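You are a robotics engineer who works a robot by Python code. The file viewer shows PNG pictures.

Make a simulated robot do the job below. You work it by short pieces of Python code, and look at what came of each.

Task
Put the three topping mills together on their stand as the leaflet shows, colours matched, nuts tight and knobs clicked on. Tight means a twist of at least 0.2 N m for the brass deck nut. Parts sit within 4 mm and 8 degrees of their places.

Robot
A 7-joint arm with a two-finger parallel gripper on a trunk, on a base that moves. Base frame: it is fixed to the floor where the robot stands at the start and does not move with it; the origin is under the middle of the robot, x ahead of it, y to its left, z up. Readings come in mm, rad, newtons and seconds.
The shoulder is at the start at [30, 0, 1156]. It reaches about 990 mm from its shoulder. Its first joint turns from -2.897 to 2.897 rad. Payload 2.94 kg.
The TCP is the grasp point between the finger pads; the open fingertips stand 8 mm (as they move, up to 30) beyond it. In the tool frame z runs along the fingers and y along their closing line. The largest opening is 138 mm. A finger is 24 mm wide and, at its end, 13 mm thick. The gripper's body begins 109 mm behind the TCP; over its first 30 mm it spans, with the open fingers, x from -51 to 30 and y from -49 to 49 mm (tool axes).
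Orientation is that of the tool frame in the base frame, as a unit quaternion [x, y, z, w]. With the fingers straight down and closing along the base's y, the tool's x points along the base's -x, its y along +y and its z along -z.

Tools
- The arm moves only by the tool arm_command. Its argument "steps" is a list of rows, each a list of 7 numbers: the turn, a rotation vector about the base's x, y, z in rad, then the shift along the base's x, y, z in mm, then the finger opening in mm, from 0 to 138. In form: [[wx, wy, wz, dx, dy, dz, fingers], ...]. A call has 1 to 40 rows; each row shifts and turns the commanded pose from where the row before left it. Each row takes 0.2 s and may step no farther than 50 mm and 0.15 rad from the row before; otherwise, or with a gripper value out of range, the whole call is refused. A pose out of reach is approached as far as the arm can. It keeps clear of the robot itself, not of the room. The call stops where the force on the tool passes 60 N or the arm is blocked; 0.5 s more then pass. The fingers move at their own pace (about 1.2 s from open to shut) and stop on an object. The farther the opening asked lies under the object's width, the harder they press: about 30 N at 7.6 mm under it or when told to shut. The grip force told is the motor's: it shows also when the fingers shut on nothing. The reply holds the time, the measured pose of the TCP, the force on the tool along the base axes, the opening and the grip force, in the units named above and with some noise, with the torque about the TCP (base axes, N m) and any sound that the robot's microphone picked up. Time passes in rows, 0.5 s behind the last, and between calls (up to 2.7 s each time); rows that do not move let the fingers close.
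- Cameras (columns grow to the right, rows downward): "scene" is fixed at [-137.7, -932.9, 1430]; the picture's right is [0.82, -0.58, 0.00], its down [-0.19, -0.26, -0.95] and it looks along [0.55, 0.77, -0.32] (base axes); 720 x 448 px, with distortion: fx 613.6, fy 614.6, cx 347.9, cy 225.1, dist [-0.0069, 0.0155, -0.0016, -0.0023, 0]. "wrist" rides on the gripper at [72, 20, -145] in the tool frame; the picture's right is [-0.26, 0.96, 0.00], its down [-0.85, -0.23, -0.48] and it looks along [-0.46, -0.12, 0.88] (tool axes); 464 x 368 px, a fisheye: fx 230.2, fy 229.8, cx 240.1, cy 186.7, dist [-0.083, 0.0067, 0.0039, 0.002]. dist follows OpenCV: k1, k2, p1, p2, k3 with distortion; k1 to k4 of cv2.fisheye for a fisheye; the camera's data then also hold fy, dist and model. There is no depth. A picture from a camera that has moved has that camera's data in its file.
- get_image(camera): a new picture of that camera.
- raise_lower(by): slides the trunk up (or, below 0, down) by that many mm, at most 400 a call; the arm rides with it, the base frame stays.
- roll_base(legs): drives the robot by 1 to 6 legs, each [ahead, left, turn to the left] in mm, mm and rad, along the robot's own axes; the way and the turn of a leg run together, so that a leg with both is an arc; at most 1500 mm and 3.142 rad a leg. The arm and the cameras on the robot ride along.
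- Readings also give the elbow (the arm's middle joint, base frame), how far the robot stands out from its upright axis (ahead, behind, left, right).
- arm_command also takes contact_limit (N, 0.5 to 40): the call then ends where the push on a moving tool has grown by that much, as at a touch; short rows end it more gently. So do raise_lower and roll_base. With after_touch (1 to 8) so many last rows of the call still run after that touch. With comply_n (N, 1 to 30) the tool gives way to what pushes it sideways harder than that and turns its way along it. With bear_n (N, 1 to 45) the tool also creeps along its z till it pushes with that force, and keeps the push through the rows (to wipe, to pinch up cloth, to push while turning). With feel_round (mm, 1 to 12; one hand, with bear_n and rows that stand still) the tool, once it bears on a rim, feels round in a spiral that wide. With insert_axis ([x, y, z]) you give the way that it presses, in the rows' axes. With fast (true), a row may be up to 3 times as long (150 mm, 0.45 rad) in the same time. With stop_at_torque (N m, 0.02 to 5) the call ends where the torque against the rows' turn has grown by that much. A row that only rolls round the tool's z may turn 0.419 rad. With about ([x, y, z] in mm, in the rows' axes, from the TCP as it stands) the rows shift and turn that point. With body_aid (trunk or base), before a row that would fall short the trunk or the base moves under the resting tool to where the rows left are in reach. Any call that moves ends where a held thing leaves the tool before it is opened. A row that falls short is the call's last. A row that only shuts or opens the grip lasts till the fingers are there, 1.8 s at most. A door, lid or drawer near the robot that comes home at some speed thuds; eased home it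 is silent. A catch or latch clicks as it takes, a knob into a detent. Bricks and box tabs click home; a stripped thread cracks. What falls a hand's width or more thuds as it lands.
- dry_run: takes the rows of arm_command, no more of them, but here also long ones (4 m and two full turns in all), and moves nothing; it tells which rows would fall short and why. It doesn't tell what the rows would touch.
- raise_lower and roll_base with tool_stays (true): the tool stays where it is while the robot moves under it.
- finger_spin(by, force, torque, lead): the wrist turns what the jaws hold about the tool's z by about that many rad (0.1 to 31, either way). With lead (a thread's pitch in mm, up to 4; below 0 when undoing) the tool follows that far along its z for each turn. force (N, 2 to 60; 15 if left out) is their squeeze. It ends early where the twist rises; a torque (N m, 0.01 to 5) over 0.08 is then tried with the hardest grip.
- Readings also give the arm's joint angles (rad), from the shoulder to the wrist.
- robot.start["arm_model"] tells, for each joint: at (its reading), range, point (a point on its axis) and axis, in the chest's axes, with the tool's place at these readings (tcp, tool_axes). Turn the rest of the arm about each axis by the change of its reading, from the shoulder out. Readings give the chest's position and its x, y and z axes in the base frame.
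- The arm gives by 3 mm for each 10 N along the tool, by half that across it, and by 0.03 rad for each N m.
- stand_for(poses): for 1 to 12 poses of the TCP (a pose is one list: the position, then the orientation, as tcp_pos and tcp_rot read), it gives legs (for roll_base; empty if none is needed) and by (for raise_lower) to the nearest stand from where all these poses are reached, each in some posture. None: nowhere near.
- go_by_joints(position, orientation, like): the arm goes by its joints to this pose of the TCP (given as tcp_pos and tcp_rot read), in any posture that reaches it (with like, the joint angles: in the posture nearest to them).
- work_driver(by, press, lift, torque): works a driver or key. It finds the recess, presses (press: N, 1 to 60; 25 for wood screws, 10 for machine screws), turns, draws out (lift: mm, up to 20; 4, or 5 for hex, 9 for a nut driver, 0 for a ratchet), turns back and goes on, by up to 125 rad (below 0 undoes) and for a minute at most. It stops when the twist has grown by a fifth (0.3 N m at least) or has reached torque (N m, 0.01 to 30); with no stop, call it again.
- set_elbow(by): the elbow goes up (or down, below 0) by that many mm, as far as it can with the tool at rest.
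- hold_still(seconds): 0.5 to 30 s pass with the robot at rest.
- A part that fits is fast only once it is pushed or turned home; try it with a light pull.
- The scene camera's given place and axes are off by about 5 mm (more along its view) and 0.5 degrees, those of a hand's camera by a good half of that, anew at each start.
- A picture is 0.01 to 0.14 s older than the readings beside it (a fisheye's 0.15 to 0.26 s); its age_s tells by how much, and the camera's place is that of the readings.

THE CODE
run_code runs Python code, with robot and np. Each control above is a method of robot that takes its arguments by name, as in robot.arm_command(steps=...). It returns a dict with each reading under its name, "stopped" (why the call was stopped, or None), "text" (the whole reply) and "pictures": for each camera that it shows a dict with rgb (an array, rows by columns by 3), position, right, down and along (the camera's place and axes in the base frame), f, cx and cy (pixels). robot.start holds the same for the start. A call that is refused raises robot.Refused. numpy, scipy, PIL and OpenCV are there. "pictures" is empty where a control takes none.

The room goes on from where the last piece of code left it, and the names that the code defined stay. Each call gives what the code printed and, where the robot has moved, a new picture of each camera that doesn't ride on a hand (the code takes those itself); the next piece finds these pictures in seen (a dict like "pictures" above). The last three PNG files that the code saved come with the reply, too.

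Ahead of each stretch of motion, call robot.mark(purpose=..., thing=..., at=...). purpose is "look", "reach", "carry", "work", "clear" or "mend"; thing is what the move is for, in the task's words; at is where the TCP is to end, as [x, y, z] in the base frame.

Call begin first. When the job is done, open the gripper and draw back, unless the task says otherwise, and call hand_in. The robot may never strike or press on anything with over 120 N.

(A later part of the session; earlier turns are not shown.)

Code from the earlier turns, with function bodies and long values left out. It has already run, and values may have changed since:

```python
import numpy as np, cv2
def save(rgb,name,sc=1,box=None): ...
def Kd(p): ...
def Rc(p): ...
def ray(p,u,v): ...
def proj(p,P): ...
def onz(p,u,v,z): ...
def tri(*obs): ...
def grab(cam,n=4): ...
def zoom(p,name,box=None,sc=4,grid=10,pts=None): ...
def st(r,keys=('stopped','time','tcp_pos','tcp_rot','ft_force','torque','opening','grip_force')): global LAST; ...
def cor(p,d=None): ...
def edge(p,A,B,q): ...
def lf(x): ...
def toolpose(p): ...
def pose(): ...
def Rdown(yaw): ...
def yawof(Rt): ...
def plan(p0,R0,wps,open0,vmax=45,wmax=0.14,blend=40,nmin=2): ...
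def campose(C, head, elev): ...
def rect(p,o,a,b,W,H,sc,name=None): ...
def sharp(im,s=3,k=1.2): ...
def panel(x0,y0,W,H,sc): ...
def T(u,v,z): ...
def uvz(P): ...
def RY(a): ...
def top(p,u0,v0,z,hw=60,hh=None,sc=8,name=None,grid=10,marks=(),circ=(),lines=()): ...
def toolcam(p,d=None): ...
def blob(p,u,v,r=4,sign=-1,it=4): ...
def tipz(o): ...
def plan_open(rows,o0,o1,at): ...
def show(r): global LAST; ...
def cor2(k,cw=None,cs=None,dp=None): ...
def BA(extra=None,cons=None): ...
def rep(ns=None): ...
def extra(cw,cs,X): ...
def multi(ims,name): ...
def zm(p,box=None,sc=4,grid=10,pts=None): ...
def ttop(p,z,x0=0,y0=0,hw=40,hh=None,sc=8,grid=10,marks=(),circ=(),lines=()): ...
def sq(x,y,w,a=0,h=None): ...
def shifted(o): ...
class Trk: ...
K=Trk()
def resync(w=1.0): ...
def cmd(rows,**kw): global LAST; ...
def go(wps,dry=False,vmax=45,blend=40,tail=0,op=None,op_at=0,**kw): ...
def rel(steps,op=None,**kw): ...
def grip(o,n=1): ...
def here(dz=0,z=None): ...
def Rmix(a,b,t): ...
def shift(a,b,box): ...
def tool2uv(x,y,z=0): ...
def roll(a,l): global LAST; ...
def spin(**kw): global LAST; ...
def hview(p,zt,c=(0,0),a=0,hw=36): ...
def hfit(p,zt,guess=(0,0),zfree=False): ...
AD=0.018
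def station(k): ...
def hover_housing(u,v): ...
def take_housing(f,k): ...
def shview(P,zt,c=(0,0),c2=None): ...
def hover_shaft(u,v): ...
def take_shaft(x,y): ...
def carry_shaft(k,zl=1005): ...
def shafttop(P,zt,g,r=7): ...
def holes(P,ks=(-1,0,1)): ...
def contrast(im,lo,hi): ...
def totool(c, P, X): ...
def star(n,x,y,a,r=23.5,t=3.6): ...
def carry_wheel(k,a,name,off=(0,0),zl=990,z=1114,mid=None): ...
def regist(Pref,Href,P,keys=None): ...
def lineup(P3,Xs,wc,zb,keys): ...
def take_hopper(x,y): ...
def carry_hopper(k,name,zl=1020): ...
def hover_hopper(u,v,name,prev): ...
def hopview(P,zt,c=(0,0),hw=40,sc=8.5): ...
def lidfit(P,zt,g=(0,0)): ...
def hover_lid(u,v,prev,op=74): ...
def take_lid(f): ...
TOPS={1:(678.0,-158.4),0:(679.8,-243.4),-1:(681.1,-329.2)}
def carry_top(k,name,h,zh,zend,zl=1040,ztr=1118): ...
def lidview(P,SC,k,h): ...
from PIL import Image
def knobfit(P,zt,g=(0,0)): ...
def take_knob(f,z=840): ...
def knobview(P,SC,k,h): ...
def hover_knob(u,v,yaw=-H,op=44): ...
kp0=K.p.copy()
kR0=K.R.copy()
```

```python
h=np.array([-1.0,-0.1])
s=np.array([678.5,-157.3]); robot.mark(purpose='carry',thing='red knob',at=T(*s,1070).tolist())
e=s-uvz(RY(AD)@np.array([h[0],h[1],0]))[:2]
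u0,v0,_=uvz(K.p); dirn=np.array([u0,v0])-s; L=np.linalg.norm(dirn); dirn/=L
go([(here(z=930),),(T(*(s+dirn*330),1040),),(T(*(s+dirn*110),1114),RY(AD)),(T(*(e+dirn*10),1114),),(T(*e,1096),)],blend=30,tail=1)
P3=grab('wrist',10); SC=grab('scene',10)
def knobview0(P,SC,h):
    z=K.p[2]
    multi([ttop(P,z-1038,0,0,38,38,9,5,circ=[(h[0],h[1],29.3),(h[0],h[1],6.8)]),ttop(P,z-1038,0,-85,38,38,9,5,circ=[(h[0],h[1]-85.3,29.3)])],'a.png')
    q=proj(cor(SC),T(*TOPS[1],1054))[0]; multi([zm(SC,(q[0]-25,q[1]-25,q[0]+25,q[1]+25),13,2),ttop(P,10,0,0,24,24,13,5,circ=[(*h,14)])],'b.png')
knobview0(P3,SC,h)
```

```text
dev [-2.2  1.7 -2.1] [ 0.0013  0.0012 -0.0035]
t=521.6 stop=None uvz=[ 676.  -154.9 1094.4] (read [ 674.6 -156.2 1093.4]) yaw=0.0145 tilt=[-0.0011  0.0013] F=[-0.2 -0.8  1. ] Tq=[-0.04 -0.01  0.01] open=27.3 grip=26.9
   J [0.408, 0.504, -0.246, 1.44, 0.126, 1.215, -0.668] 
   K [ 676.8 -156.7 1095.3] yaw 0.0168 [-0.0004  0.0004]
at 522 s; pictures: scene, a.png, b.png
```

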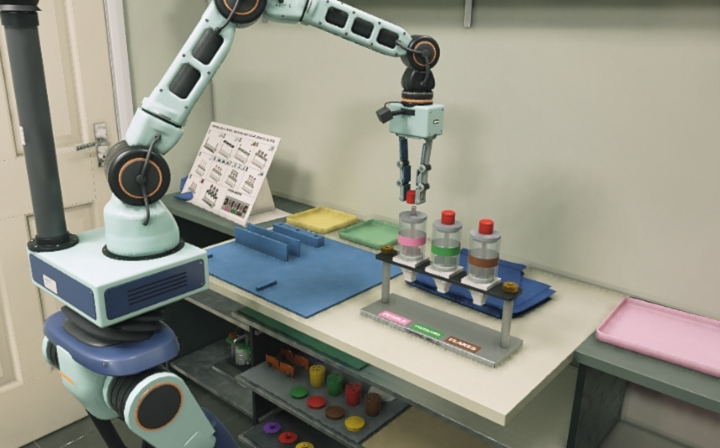

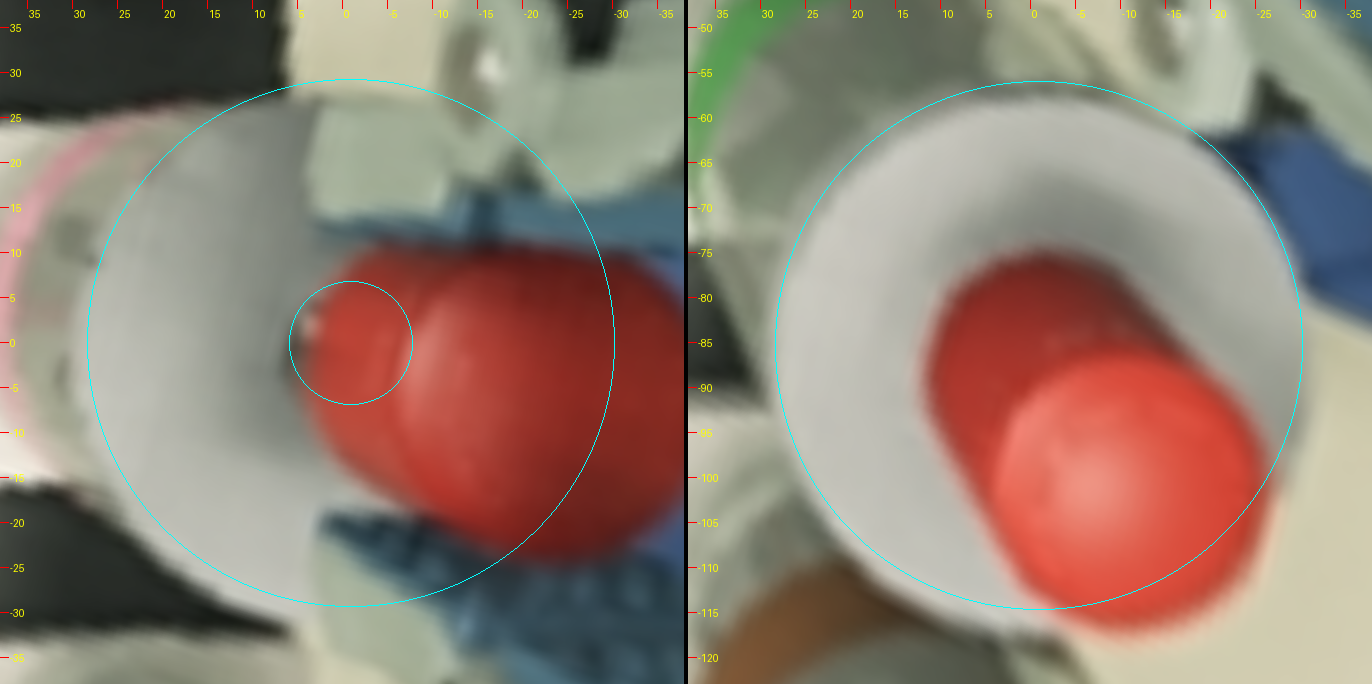

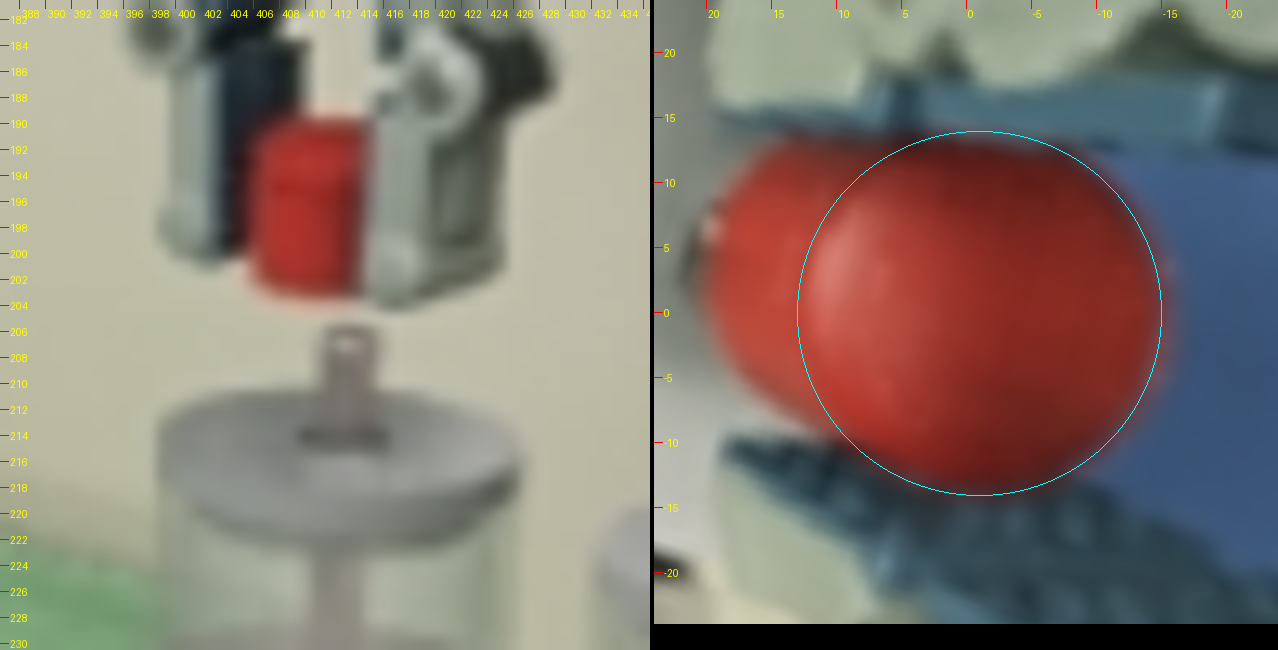

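```python
r=rel([(0.2,-2.1,-1.5),(0,0,-3)]+[(0,0,-2)]*10,contact_limit=5)
P4=grab('wrist',10); SC4=grab('scene',10); knobview0(P4,SC4,h)
```

```text
t=524.3 stop=None uvz=[ 677.  -159.3 1072. ] (read [ 675.9 -159.7 1071.2]) yaw=0.0149 tilt=[-0.      0.0012] F=[-0.1  0.1 -0.5] Tq=[-0.    0.03 -0.01] open=27.3 grip=27.1
   J [0.417, 0.532, -0.241, 1.464, 0.133, 1.162, -0.679] 
   K [ 677.  -158.8 1070.8] yaw 0.0168 [-0.0004  0.0004]
at 524 s; pictures: scene, a.png, b.png
```

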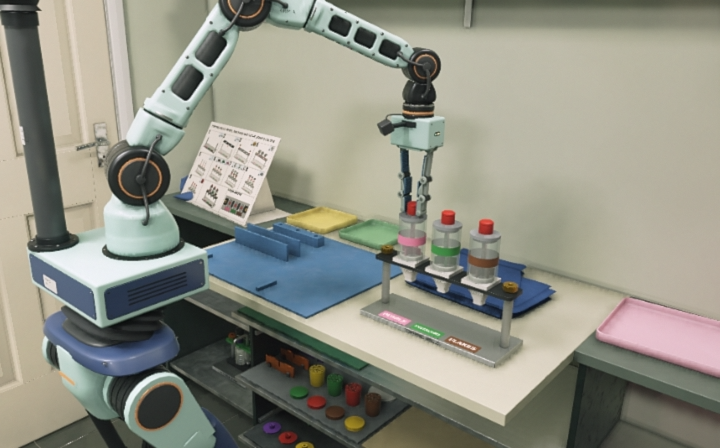

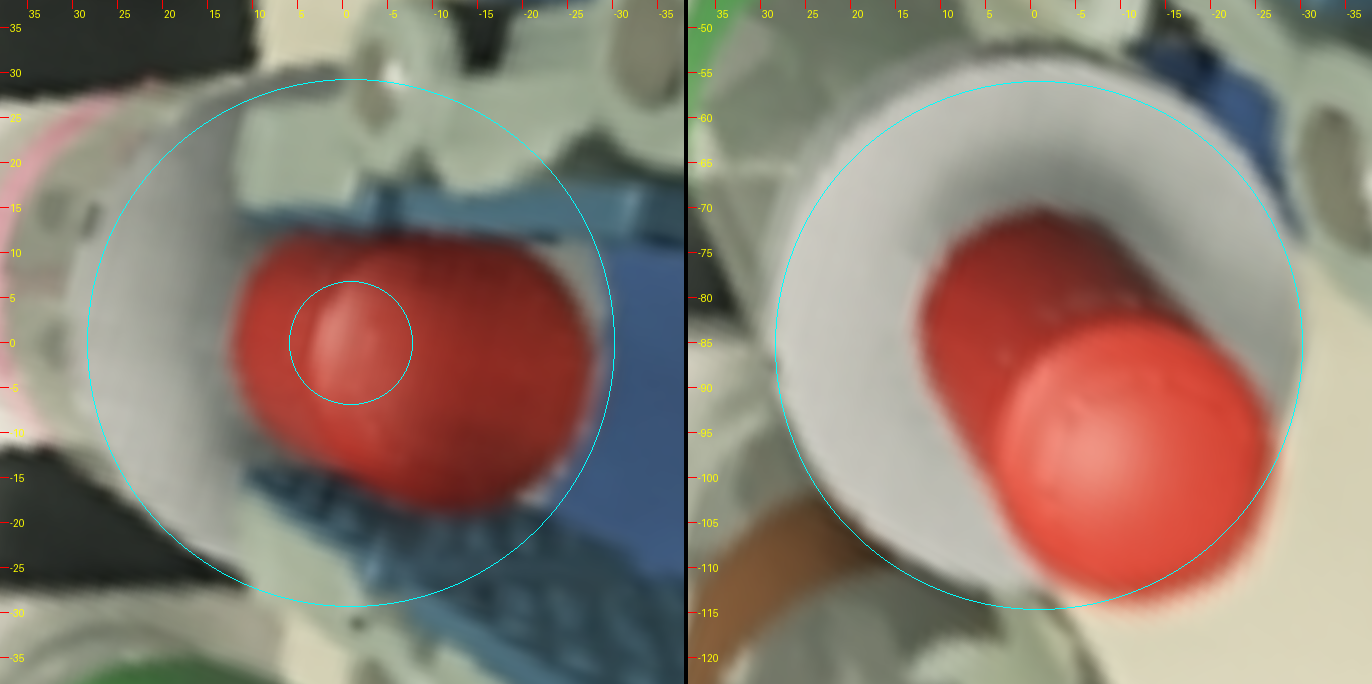

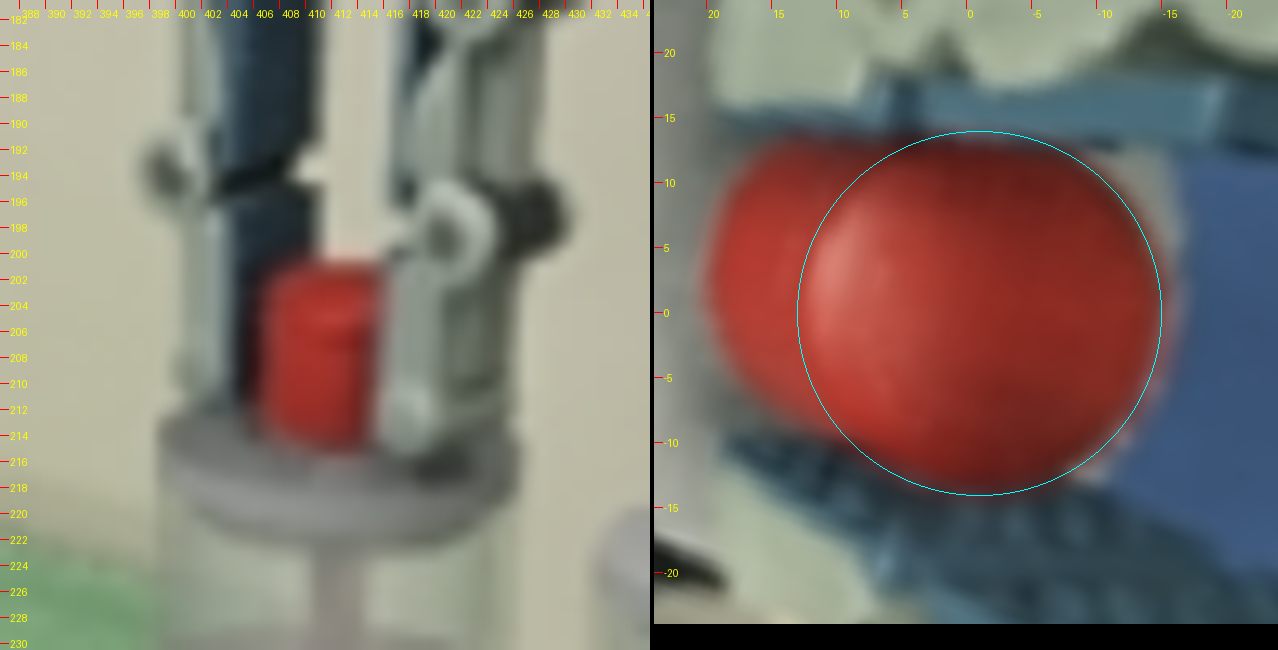

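```python
robot.mark(purpose='work',thing='red knob',at=here(dz=-1.5).tolist())
kp0=K.p.copy(); kR0=K.R.copy()
r=rel([(-0.4,0.8,-1)]+[(0,0,-1)]*8,contact_limit=20)
print(r['stopped'])
```

```text
!! off [-1.07396382 -0.47040668  7.96867642]
t=526.3 stop=None uvz=[ 675.3 -157.3 1070.7] (read [ 675.7 -159.5 1068.8]) yaw=0.0143 tilt=[ 0.0027 -0.0019] F=[-0.3  0.5 11.4] Tq=[ 0.    0.02 -0.02] open=27.3 grip=27.9
   J [0.417, 0.532, -0.241, 1.471, 0.134, 1.152, -0.679] ['heard: snap']
   K [ 675.5 -158.4 1069.8] yaw 0.0143 [ 0.0027 -0.0019]
None
at 526 s; pictures: scene
```

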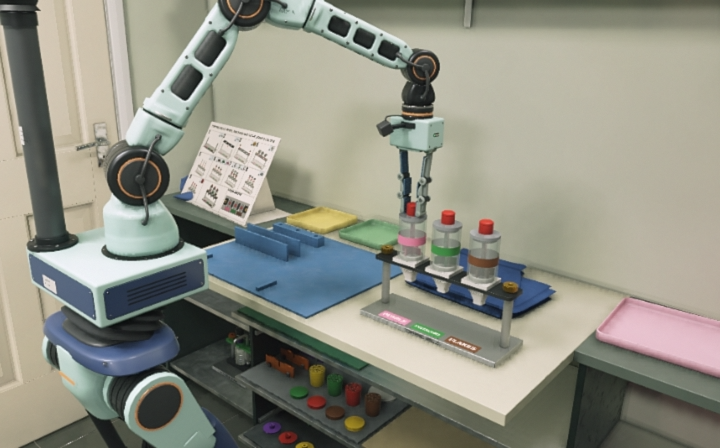

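```python
K.p=kp0+T(-0.4,0.8,-9); K.R=kR0
robot.mark(purpose='work',thing='red knob',at=(K.p+np.array([0,0,11])).tolist())
r=rel([(0,0,3.8),(0,0,3.8)])
r=rel([(0,0,1.2)]*3+[(0,0,0)]*6,contact_limit=4)
```

```text
t=527.1 stop=None uvz=[ 675.9 -158.4 1068.5] (read [ 676.1 -158.6 1068.7]) yaw=0.0158 tilt=[-0.0006  0.0025] F=[-0.8 -0.1  0. ] Tq=[ 0.01 -0.03 -0.04] open=27.3 grip=27.3
   J [0.417, 0.529, -0.241, 1.47, 0.133, 1.159, -0.679] 
   K [ 676.6 -158.  1069.4] yaw 0.0168 [-0.0004  0.0004]
t=529.1 stop=None uvz=[ 677.5 -159.  1074.4] (read [ 677.4 -159.2 1072.7]) yaw=0.0157 tilt=[-0.0035  0.0002] F=[-0.3 -0.3 -0.7] Tq=[-0.02  0.1   0.01] open=27.3 grip=27.2
   J [0.415, 0.531, -0.241, 1.457, 0.131, 1.171, -0.675] ['mean force: [-0.12, 0.15, -0.26]']
   K [ 676.6 -158.  1073. ] yaw 0.0168 [-0.0004  0.0004]
at 529 s; pictures: scene
```

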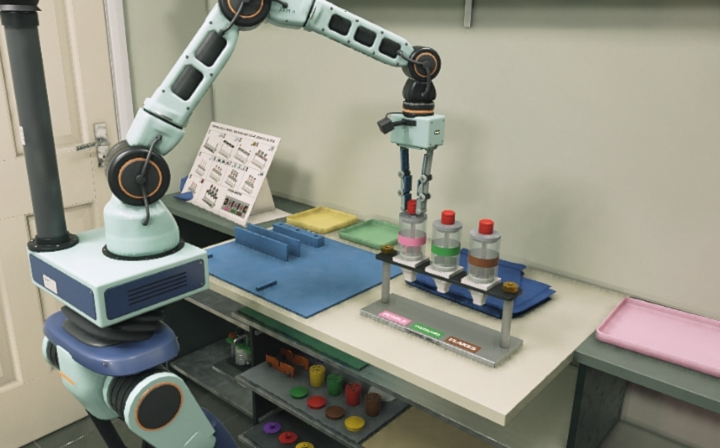

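```python
r=robot.hold_still(seconds=3.0); print(r['mean force'])
SC5=grab('scene',12)
box=(385,190,440,290)
multi([zm(SC4,box,10,10),zm(SC5,box,10,10)],'a.png')
```

```text
[-0.45, 0.02, -0.37]
at 532 s; pictures: scene, a.png
```

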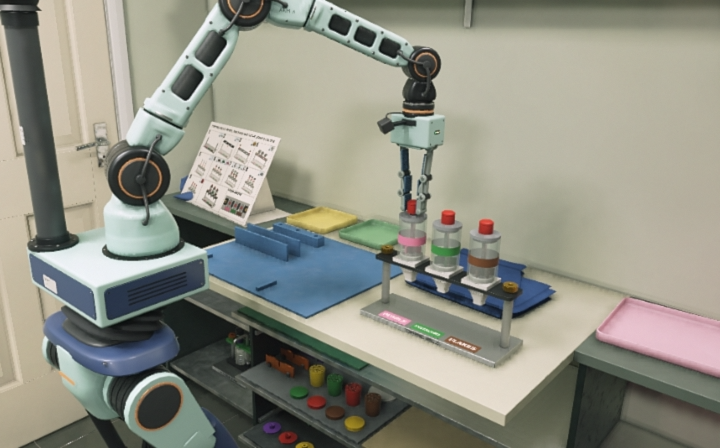

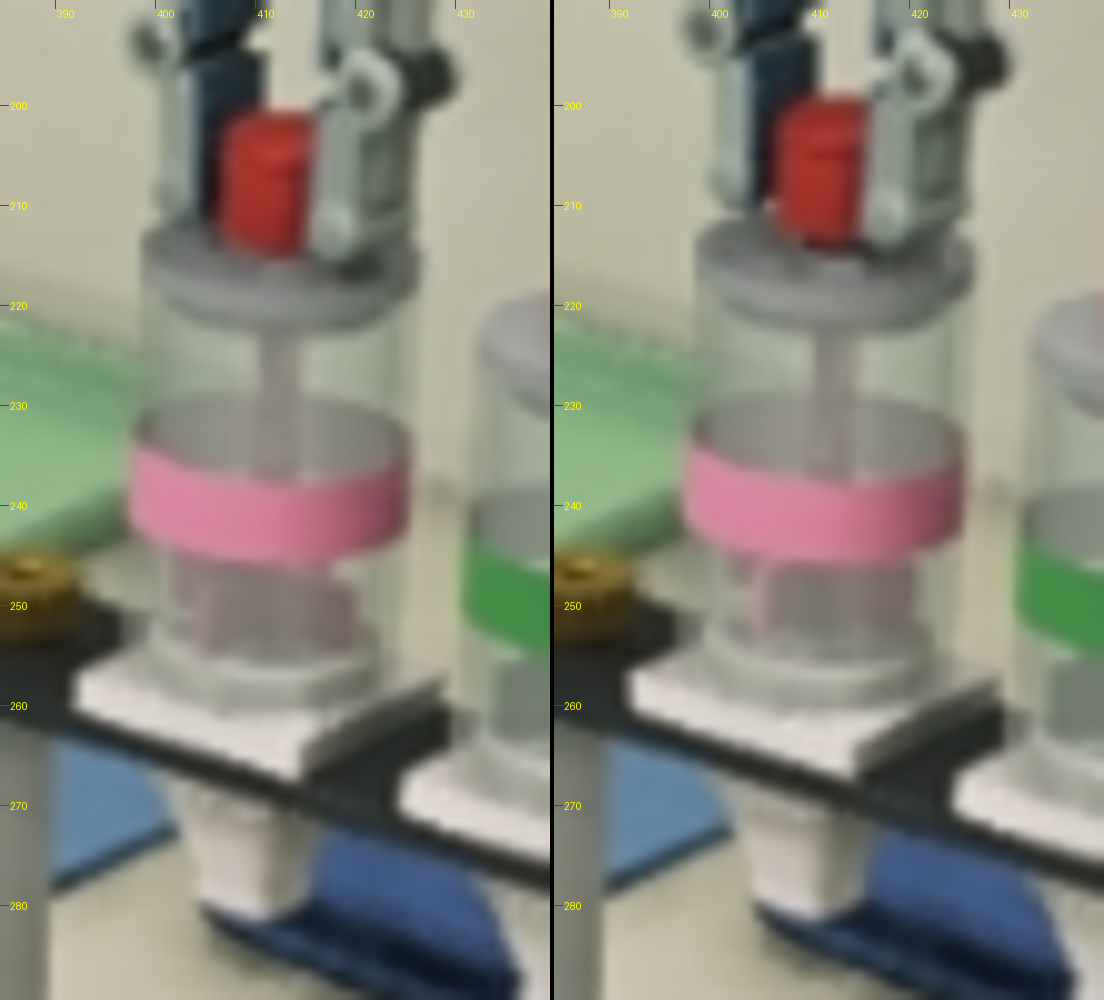

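```python
r=rel([(0,0,-2.0),(0,0,-2.0)])
end=T(600,-60,1150)
robot.mark(purpose='clear',thing='red knob',at=end.tolist())
grip(50)
go([(here(z=1125),),(end,)],blend=22,op=70,op_at=0.4)
SF=grab('scene',12); PF=grab('wrist',10)
zm(SF,(350,190,535,375),6,20).save('a.png')
Image.fromarray(PF['rgb']).resize((464*2,368*2),Image.LANCZOS).save('b.png')
```

```text
t=532.8 stop=None uvz=[ 675.4 -158.1 1069.8] (read [ 676.5 -158.  1069.1]) yaw=0.0132 tilt=[ 0.001  -0.0004] F=[-0.8  0.2 -0.4] Tq=[-0.03  0.04  0.01] open=27.3 grip=26.7
   J [0.417, 0.529, -0.239, 1.47, 0.133, 1.157, -0.677] 
   K [ 676.6 -158.  1069. ] yaw 0.0168 [-0.0004  0.0004]
t=533.6 stop=None uvz=[ 675.4 -158.1 1069.8] (read [ 676.5 -158.  1069.1]) yaw=0.0134 tilt=[ 0.0007 -0.0004] F=[ 0.3 -0.9  0.2] Tq=[-0.03 -0.03 -0.03] open=50.1 grip=0.1
   J [0.415, 0.531, -0.239, 1.47, 0.133, 1.157, -0.677] ['mean force: [0.35, -0.21, -0.25]']
   K [ 676.6 -158.  1069. ] yaw 0.0168 [-0.0004  0.0004]
   dev [-1.2  0.7  0.3] [-0.0022 -0.0041 -0.0029]
t=535.3 stop=None uvz=[ 599.6  -58.9 1150.8] (read [ 598.   -59.8 1149.8]) yaw=0.0139 tilt=[ 0.0037 -0.0018] F=[ 0.5 -0.2  0.3] Tq=[ 0.03  0.03 -0.01] open=70.0 grip=0.1
   J [0.279, 0.143, -0.227, 1.778, 0.033, 1.218, -0.515] 
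   K [ 599.4  -59.7 1150.2] yaw 0.0154 [ 0.0016 -0.0007]
at 535 s; pictures: scene, a.png, b.png
```

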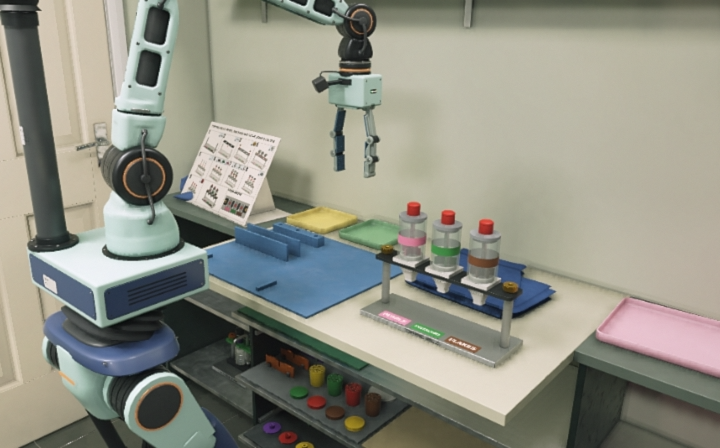

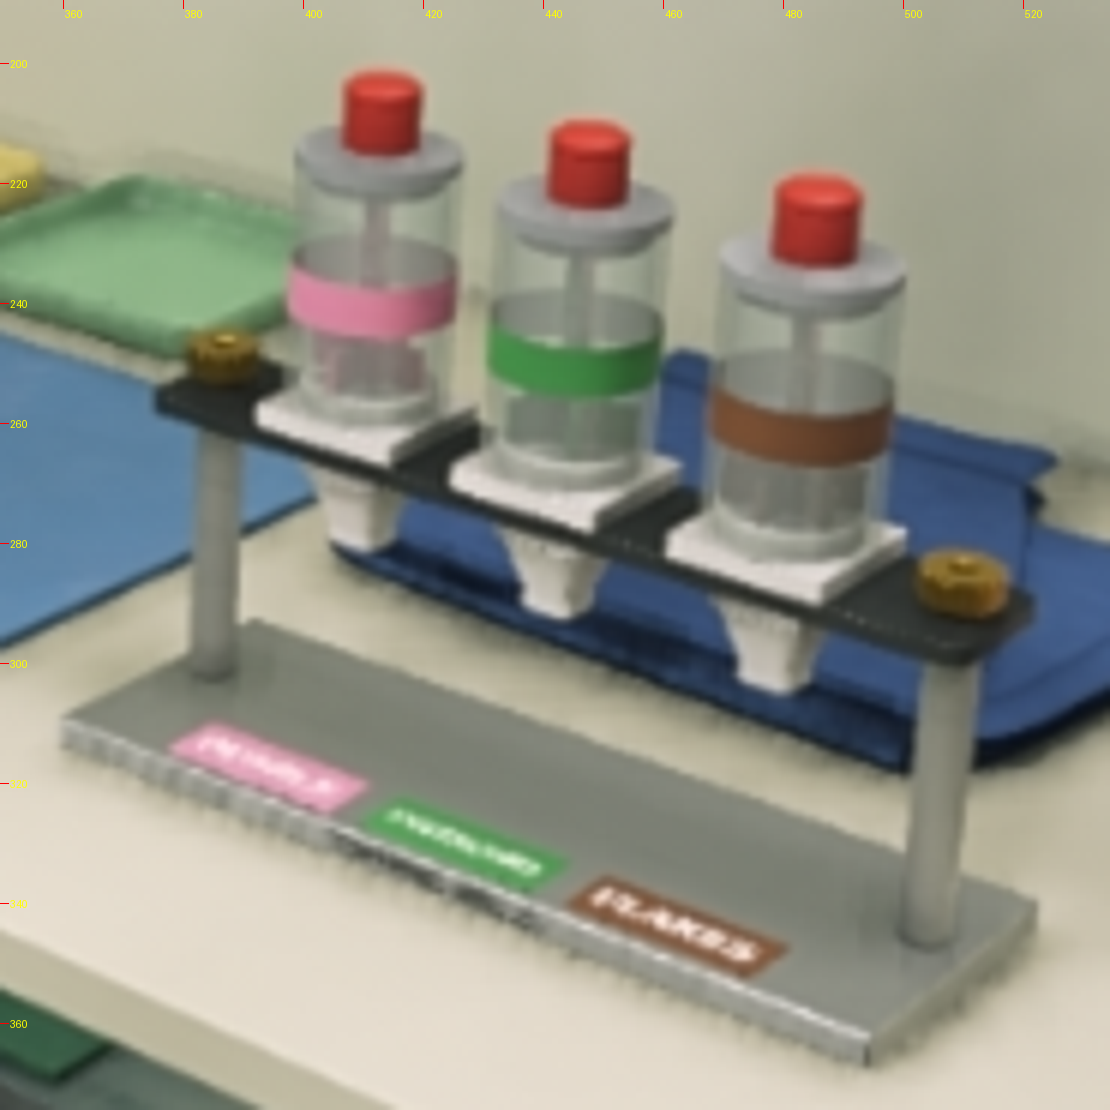

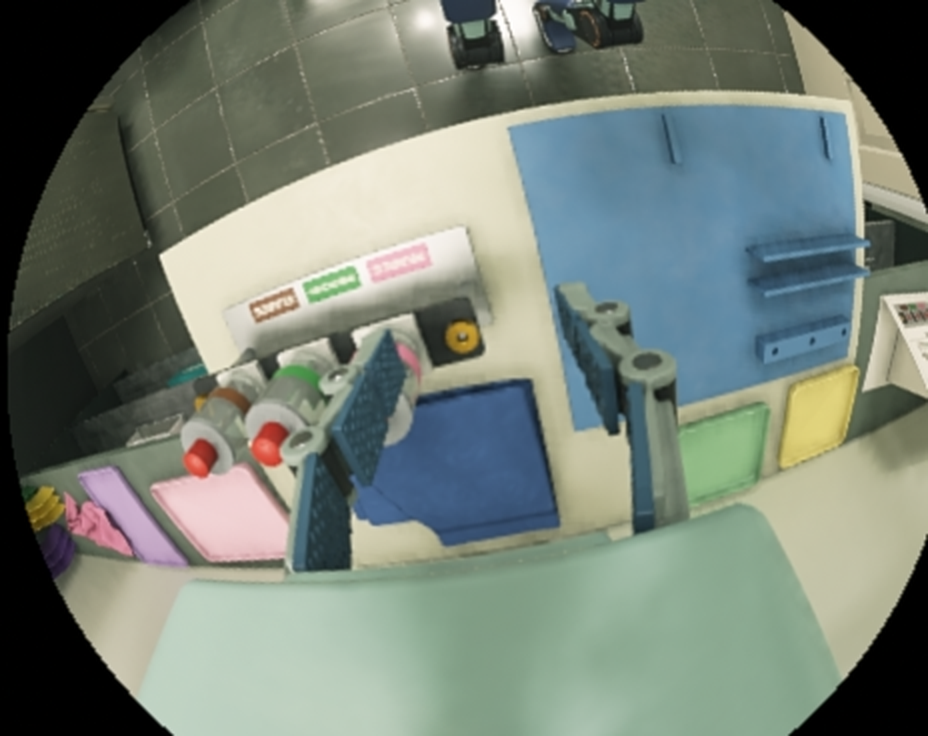

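```python
box=(390,195,505,295)
multi([zm(SC4,(385,190,440,290),9,10),zm(SF,(385,190,440,290),9,10)],'a.png')
S0=robot.start['pictures']['scene']['rgb']
Image.fromarray(np.vstack([S0,SF['rgb']])).resize((1080,1344),Image.LANCZOS).save('b.png')
ims=[]
for k in (1,0,-1):
    c=cor(SF); pts=np.array([proj(c,T(*TOPS[k],z))[0] for z in (1038,1062)])
    q=pts[0]; ims.append(zm(SF,(q[0]-20,q[1]-22,q[0]+20,q[1]+14),11,10,pts))
multi(ims,'c.png')
```

```text
at 535 s; pictures: a.png, b.png, c.png
```

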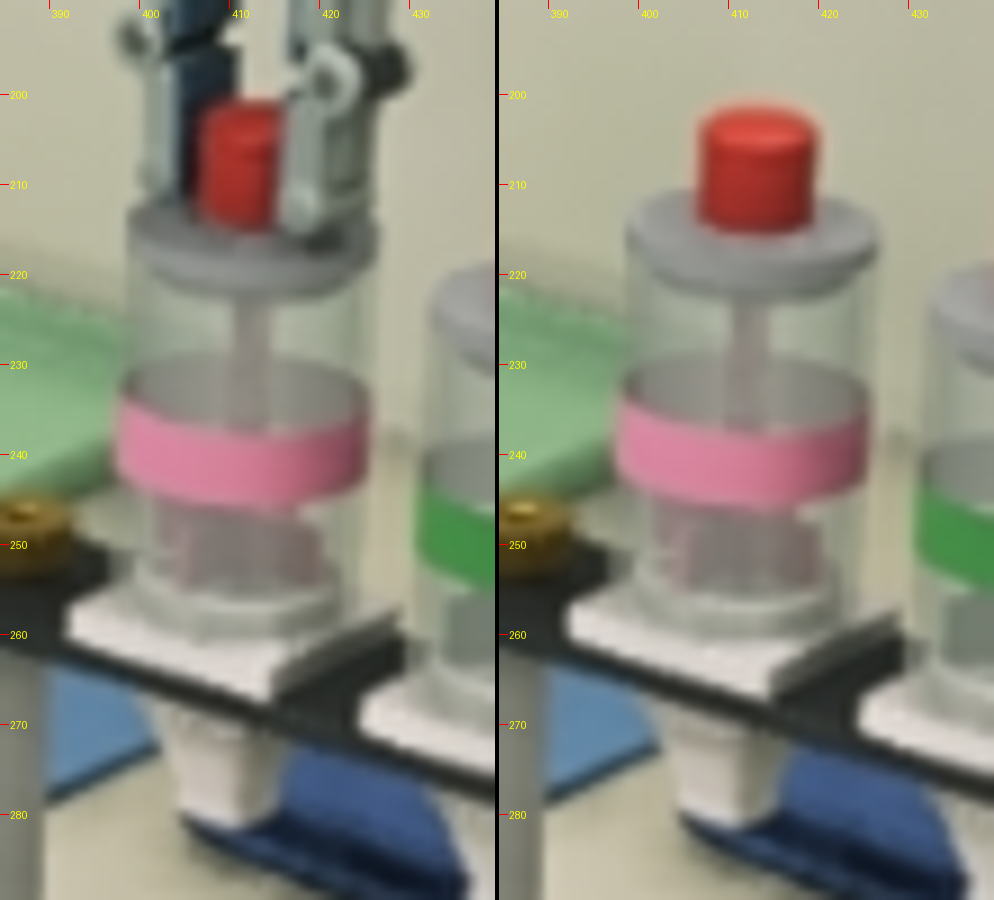

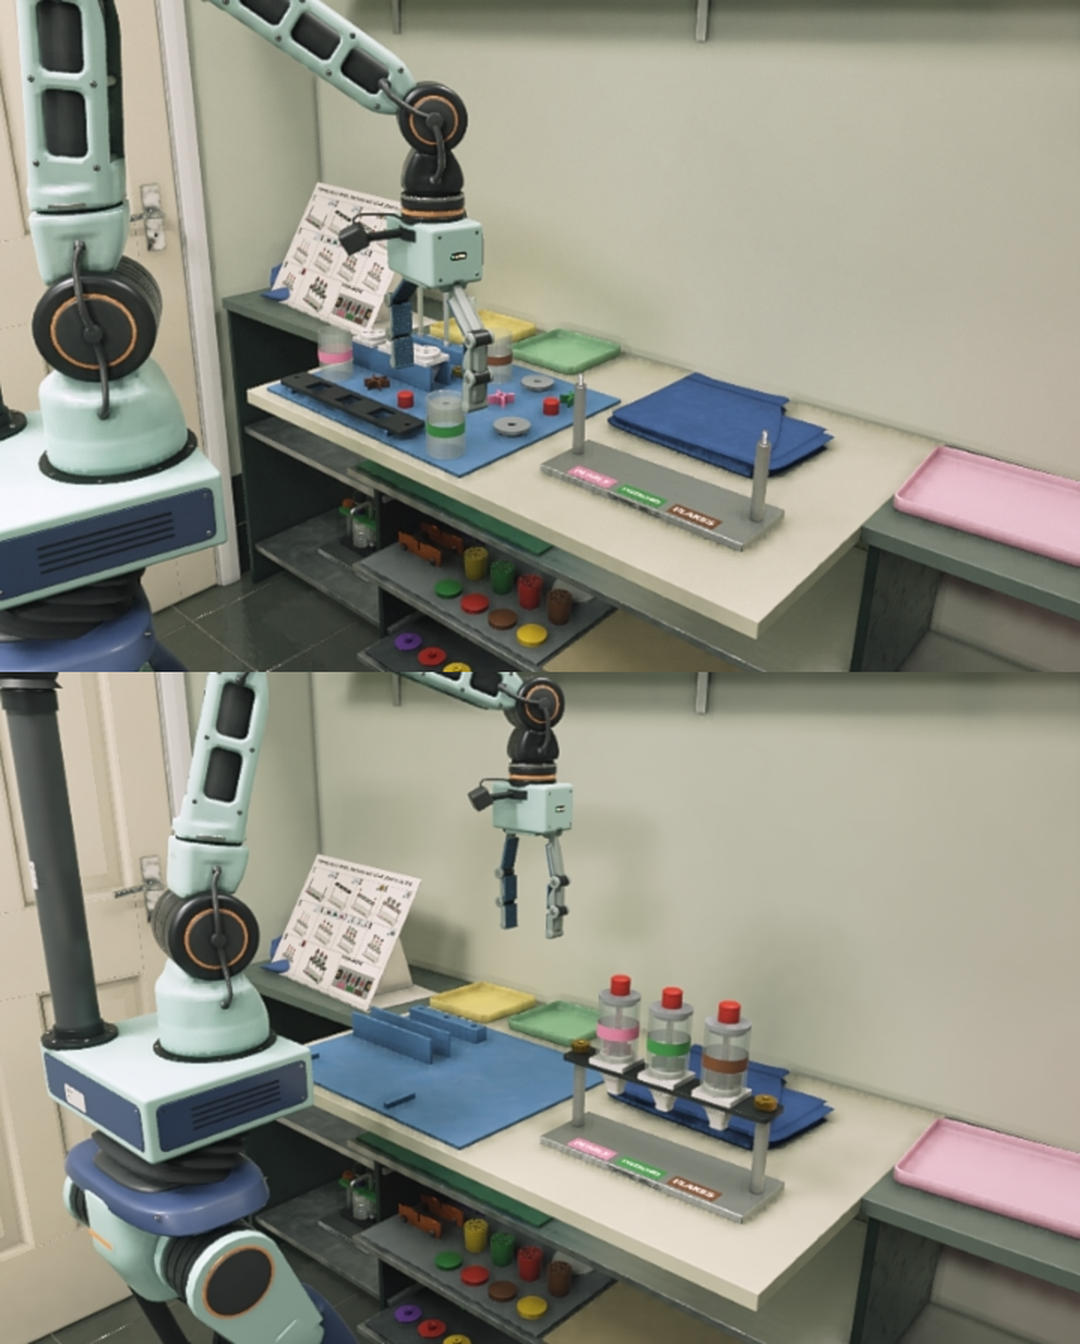

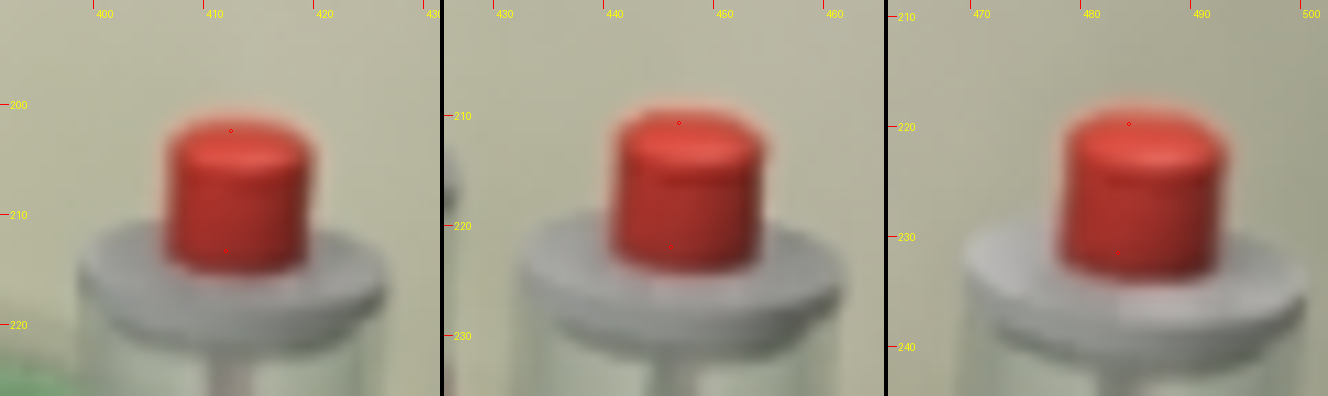

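Request:
hand_in()

```text
Handed in.
```

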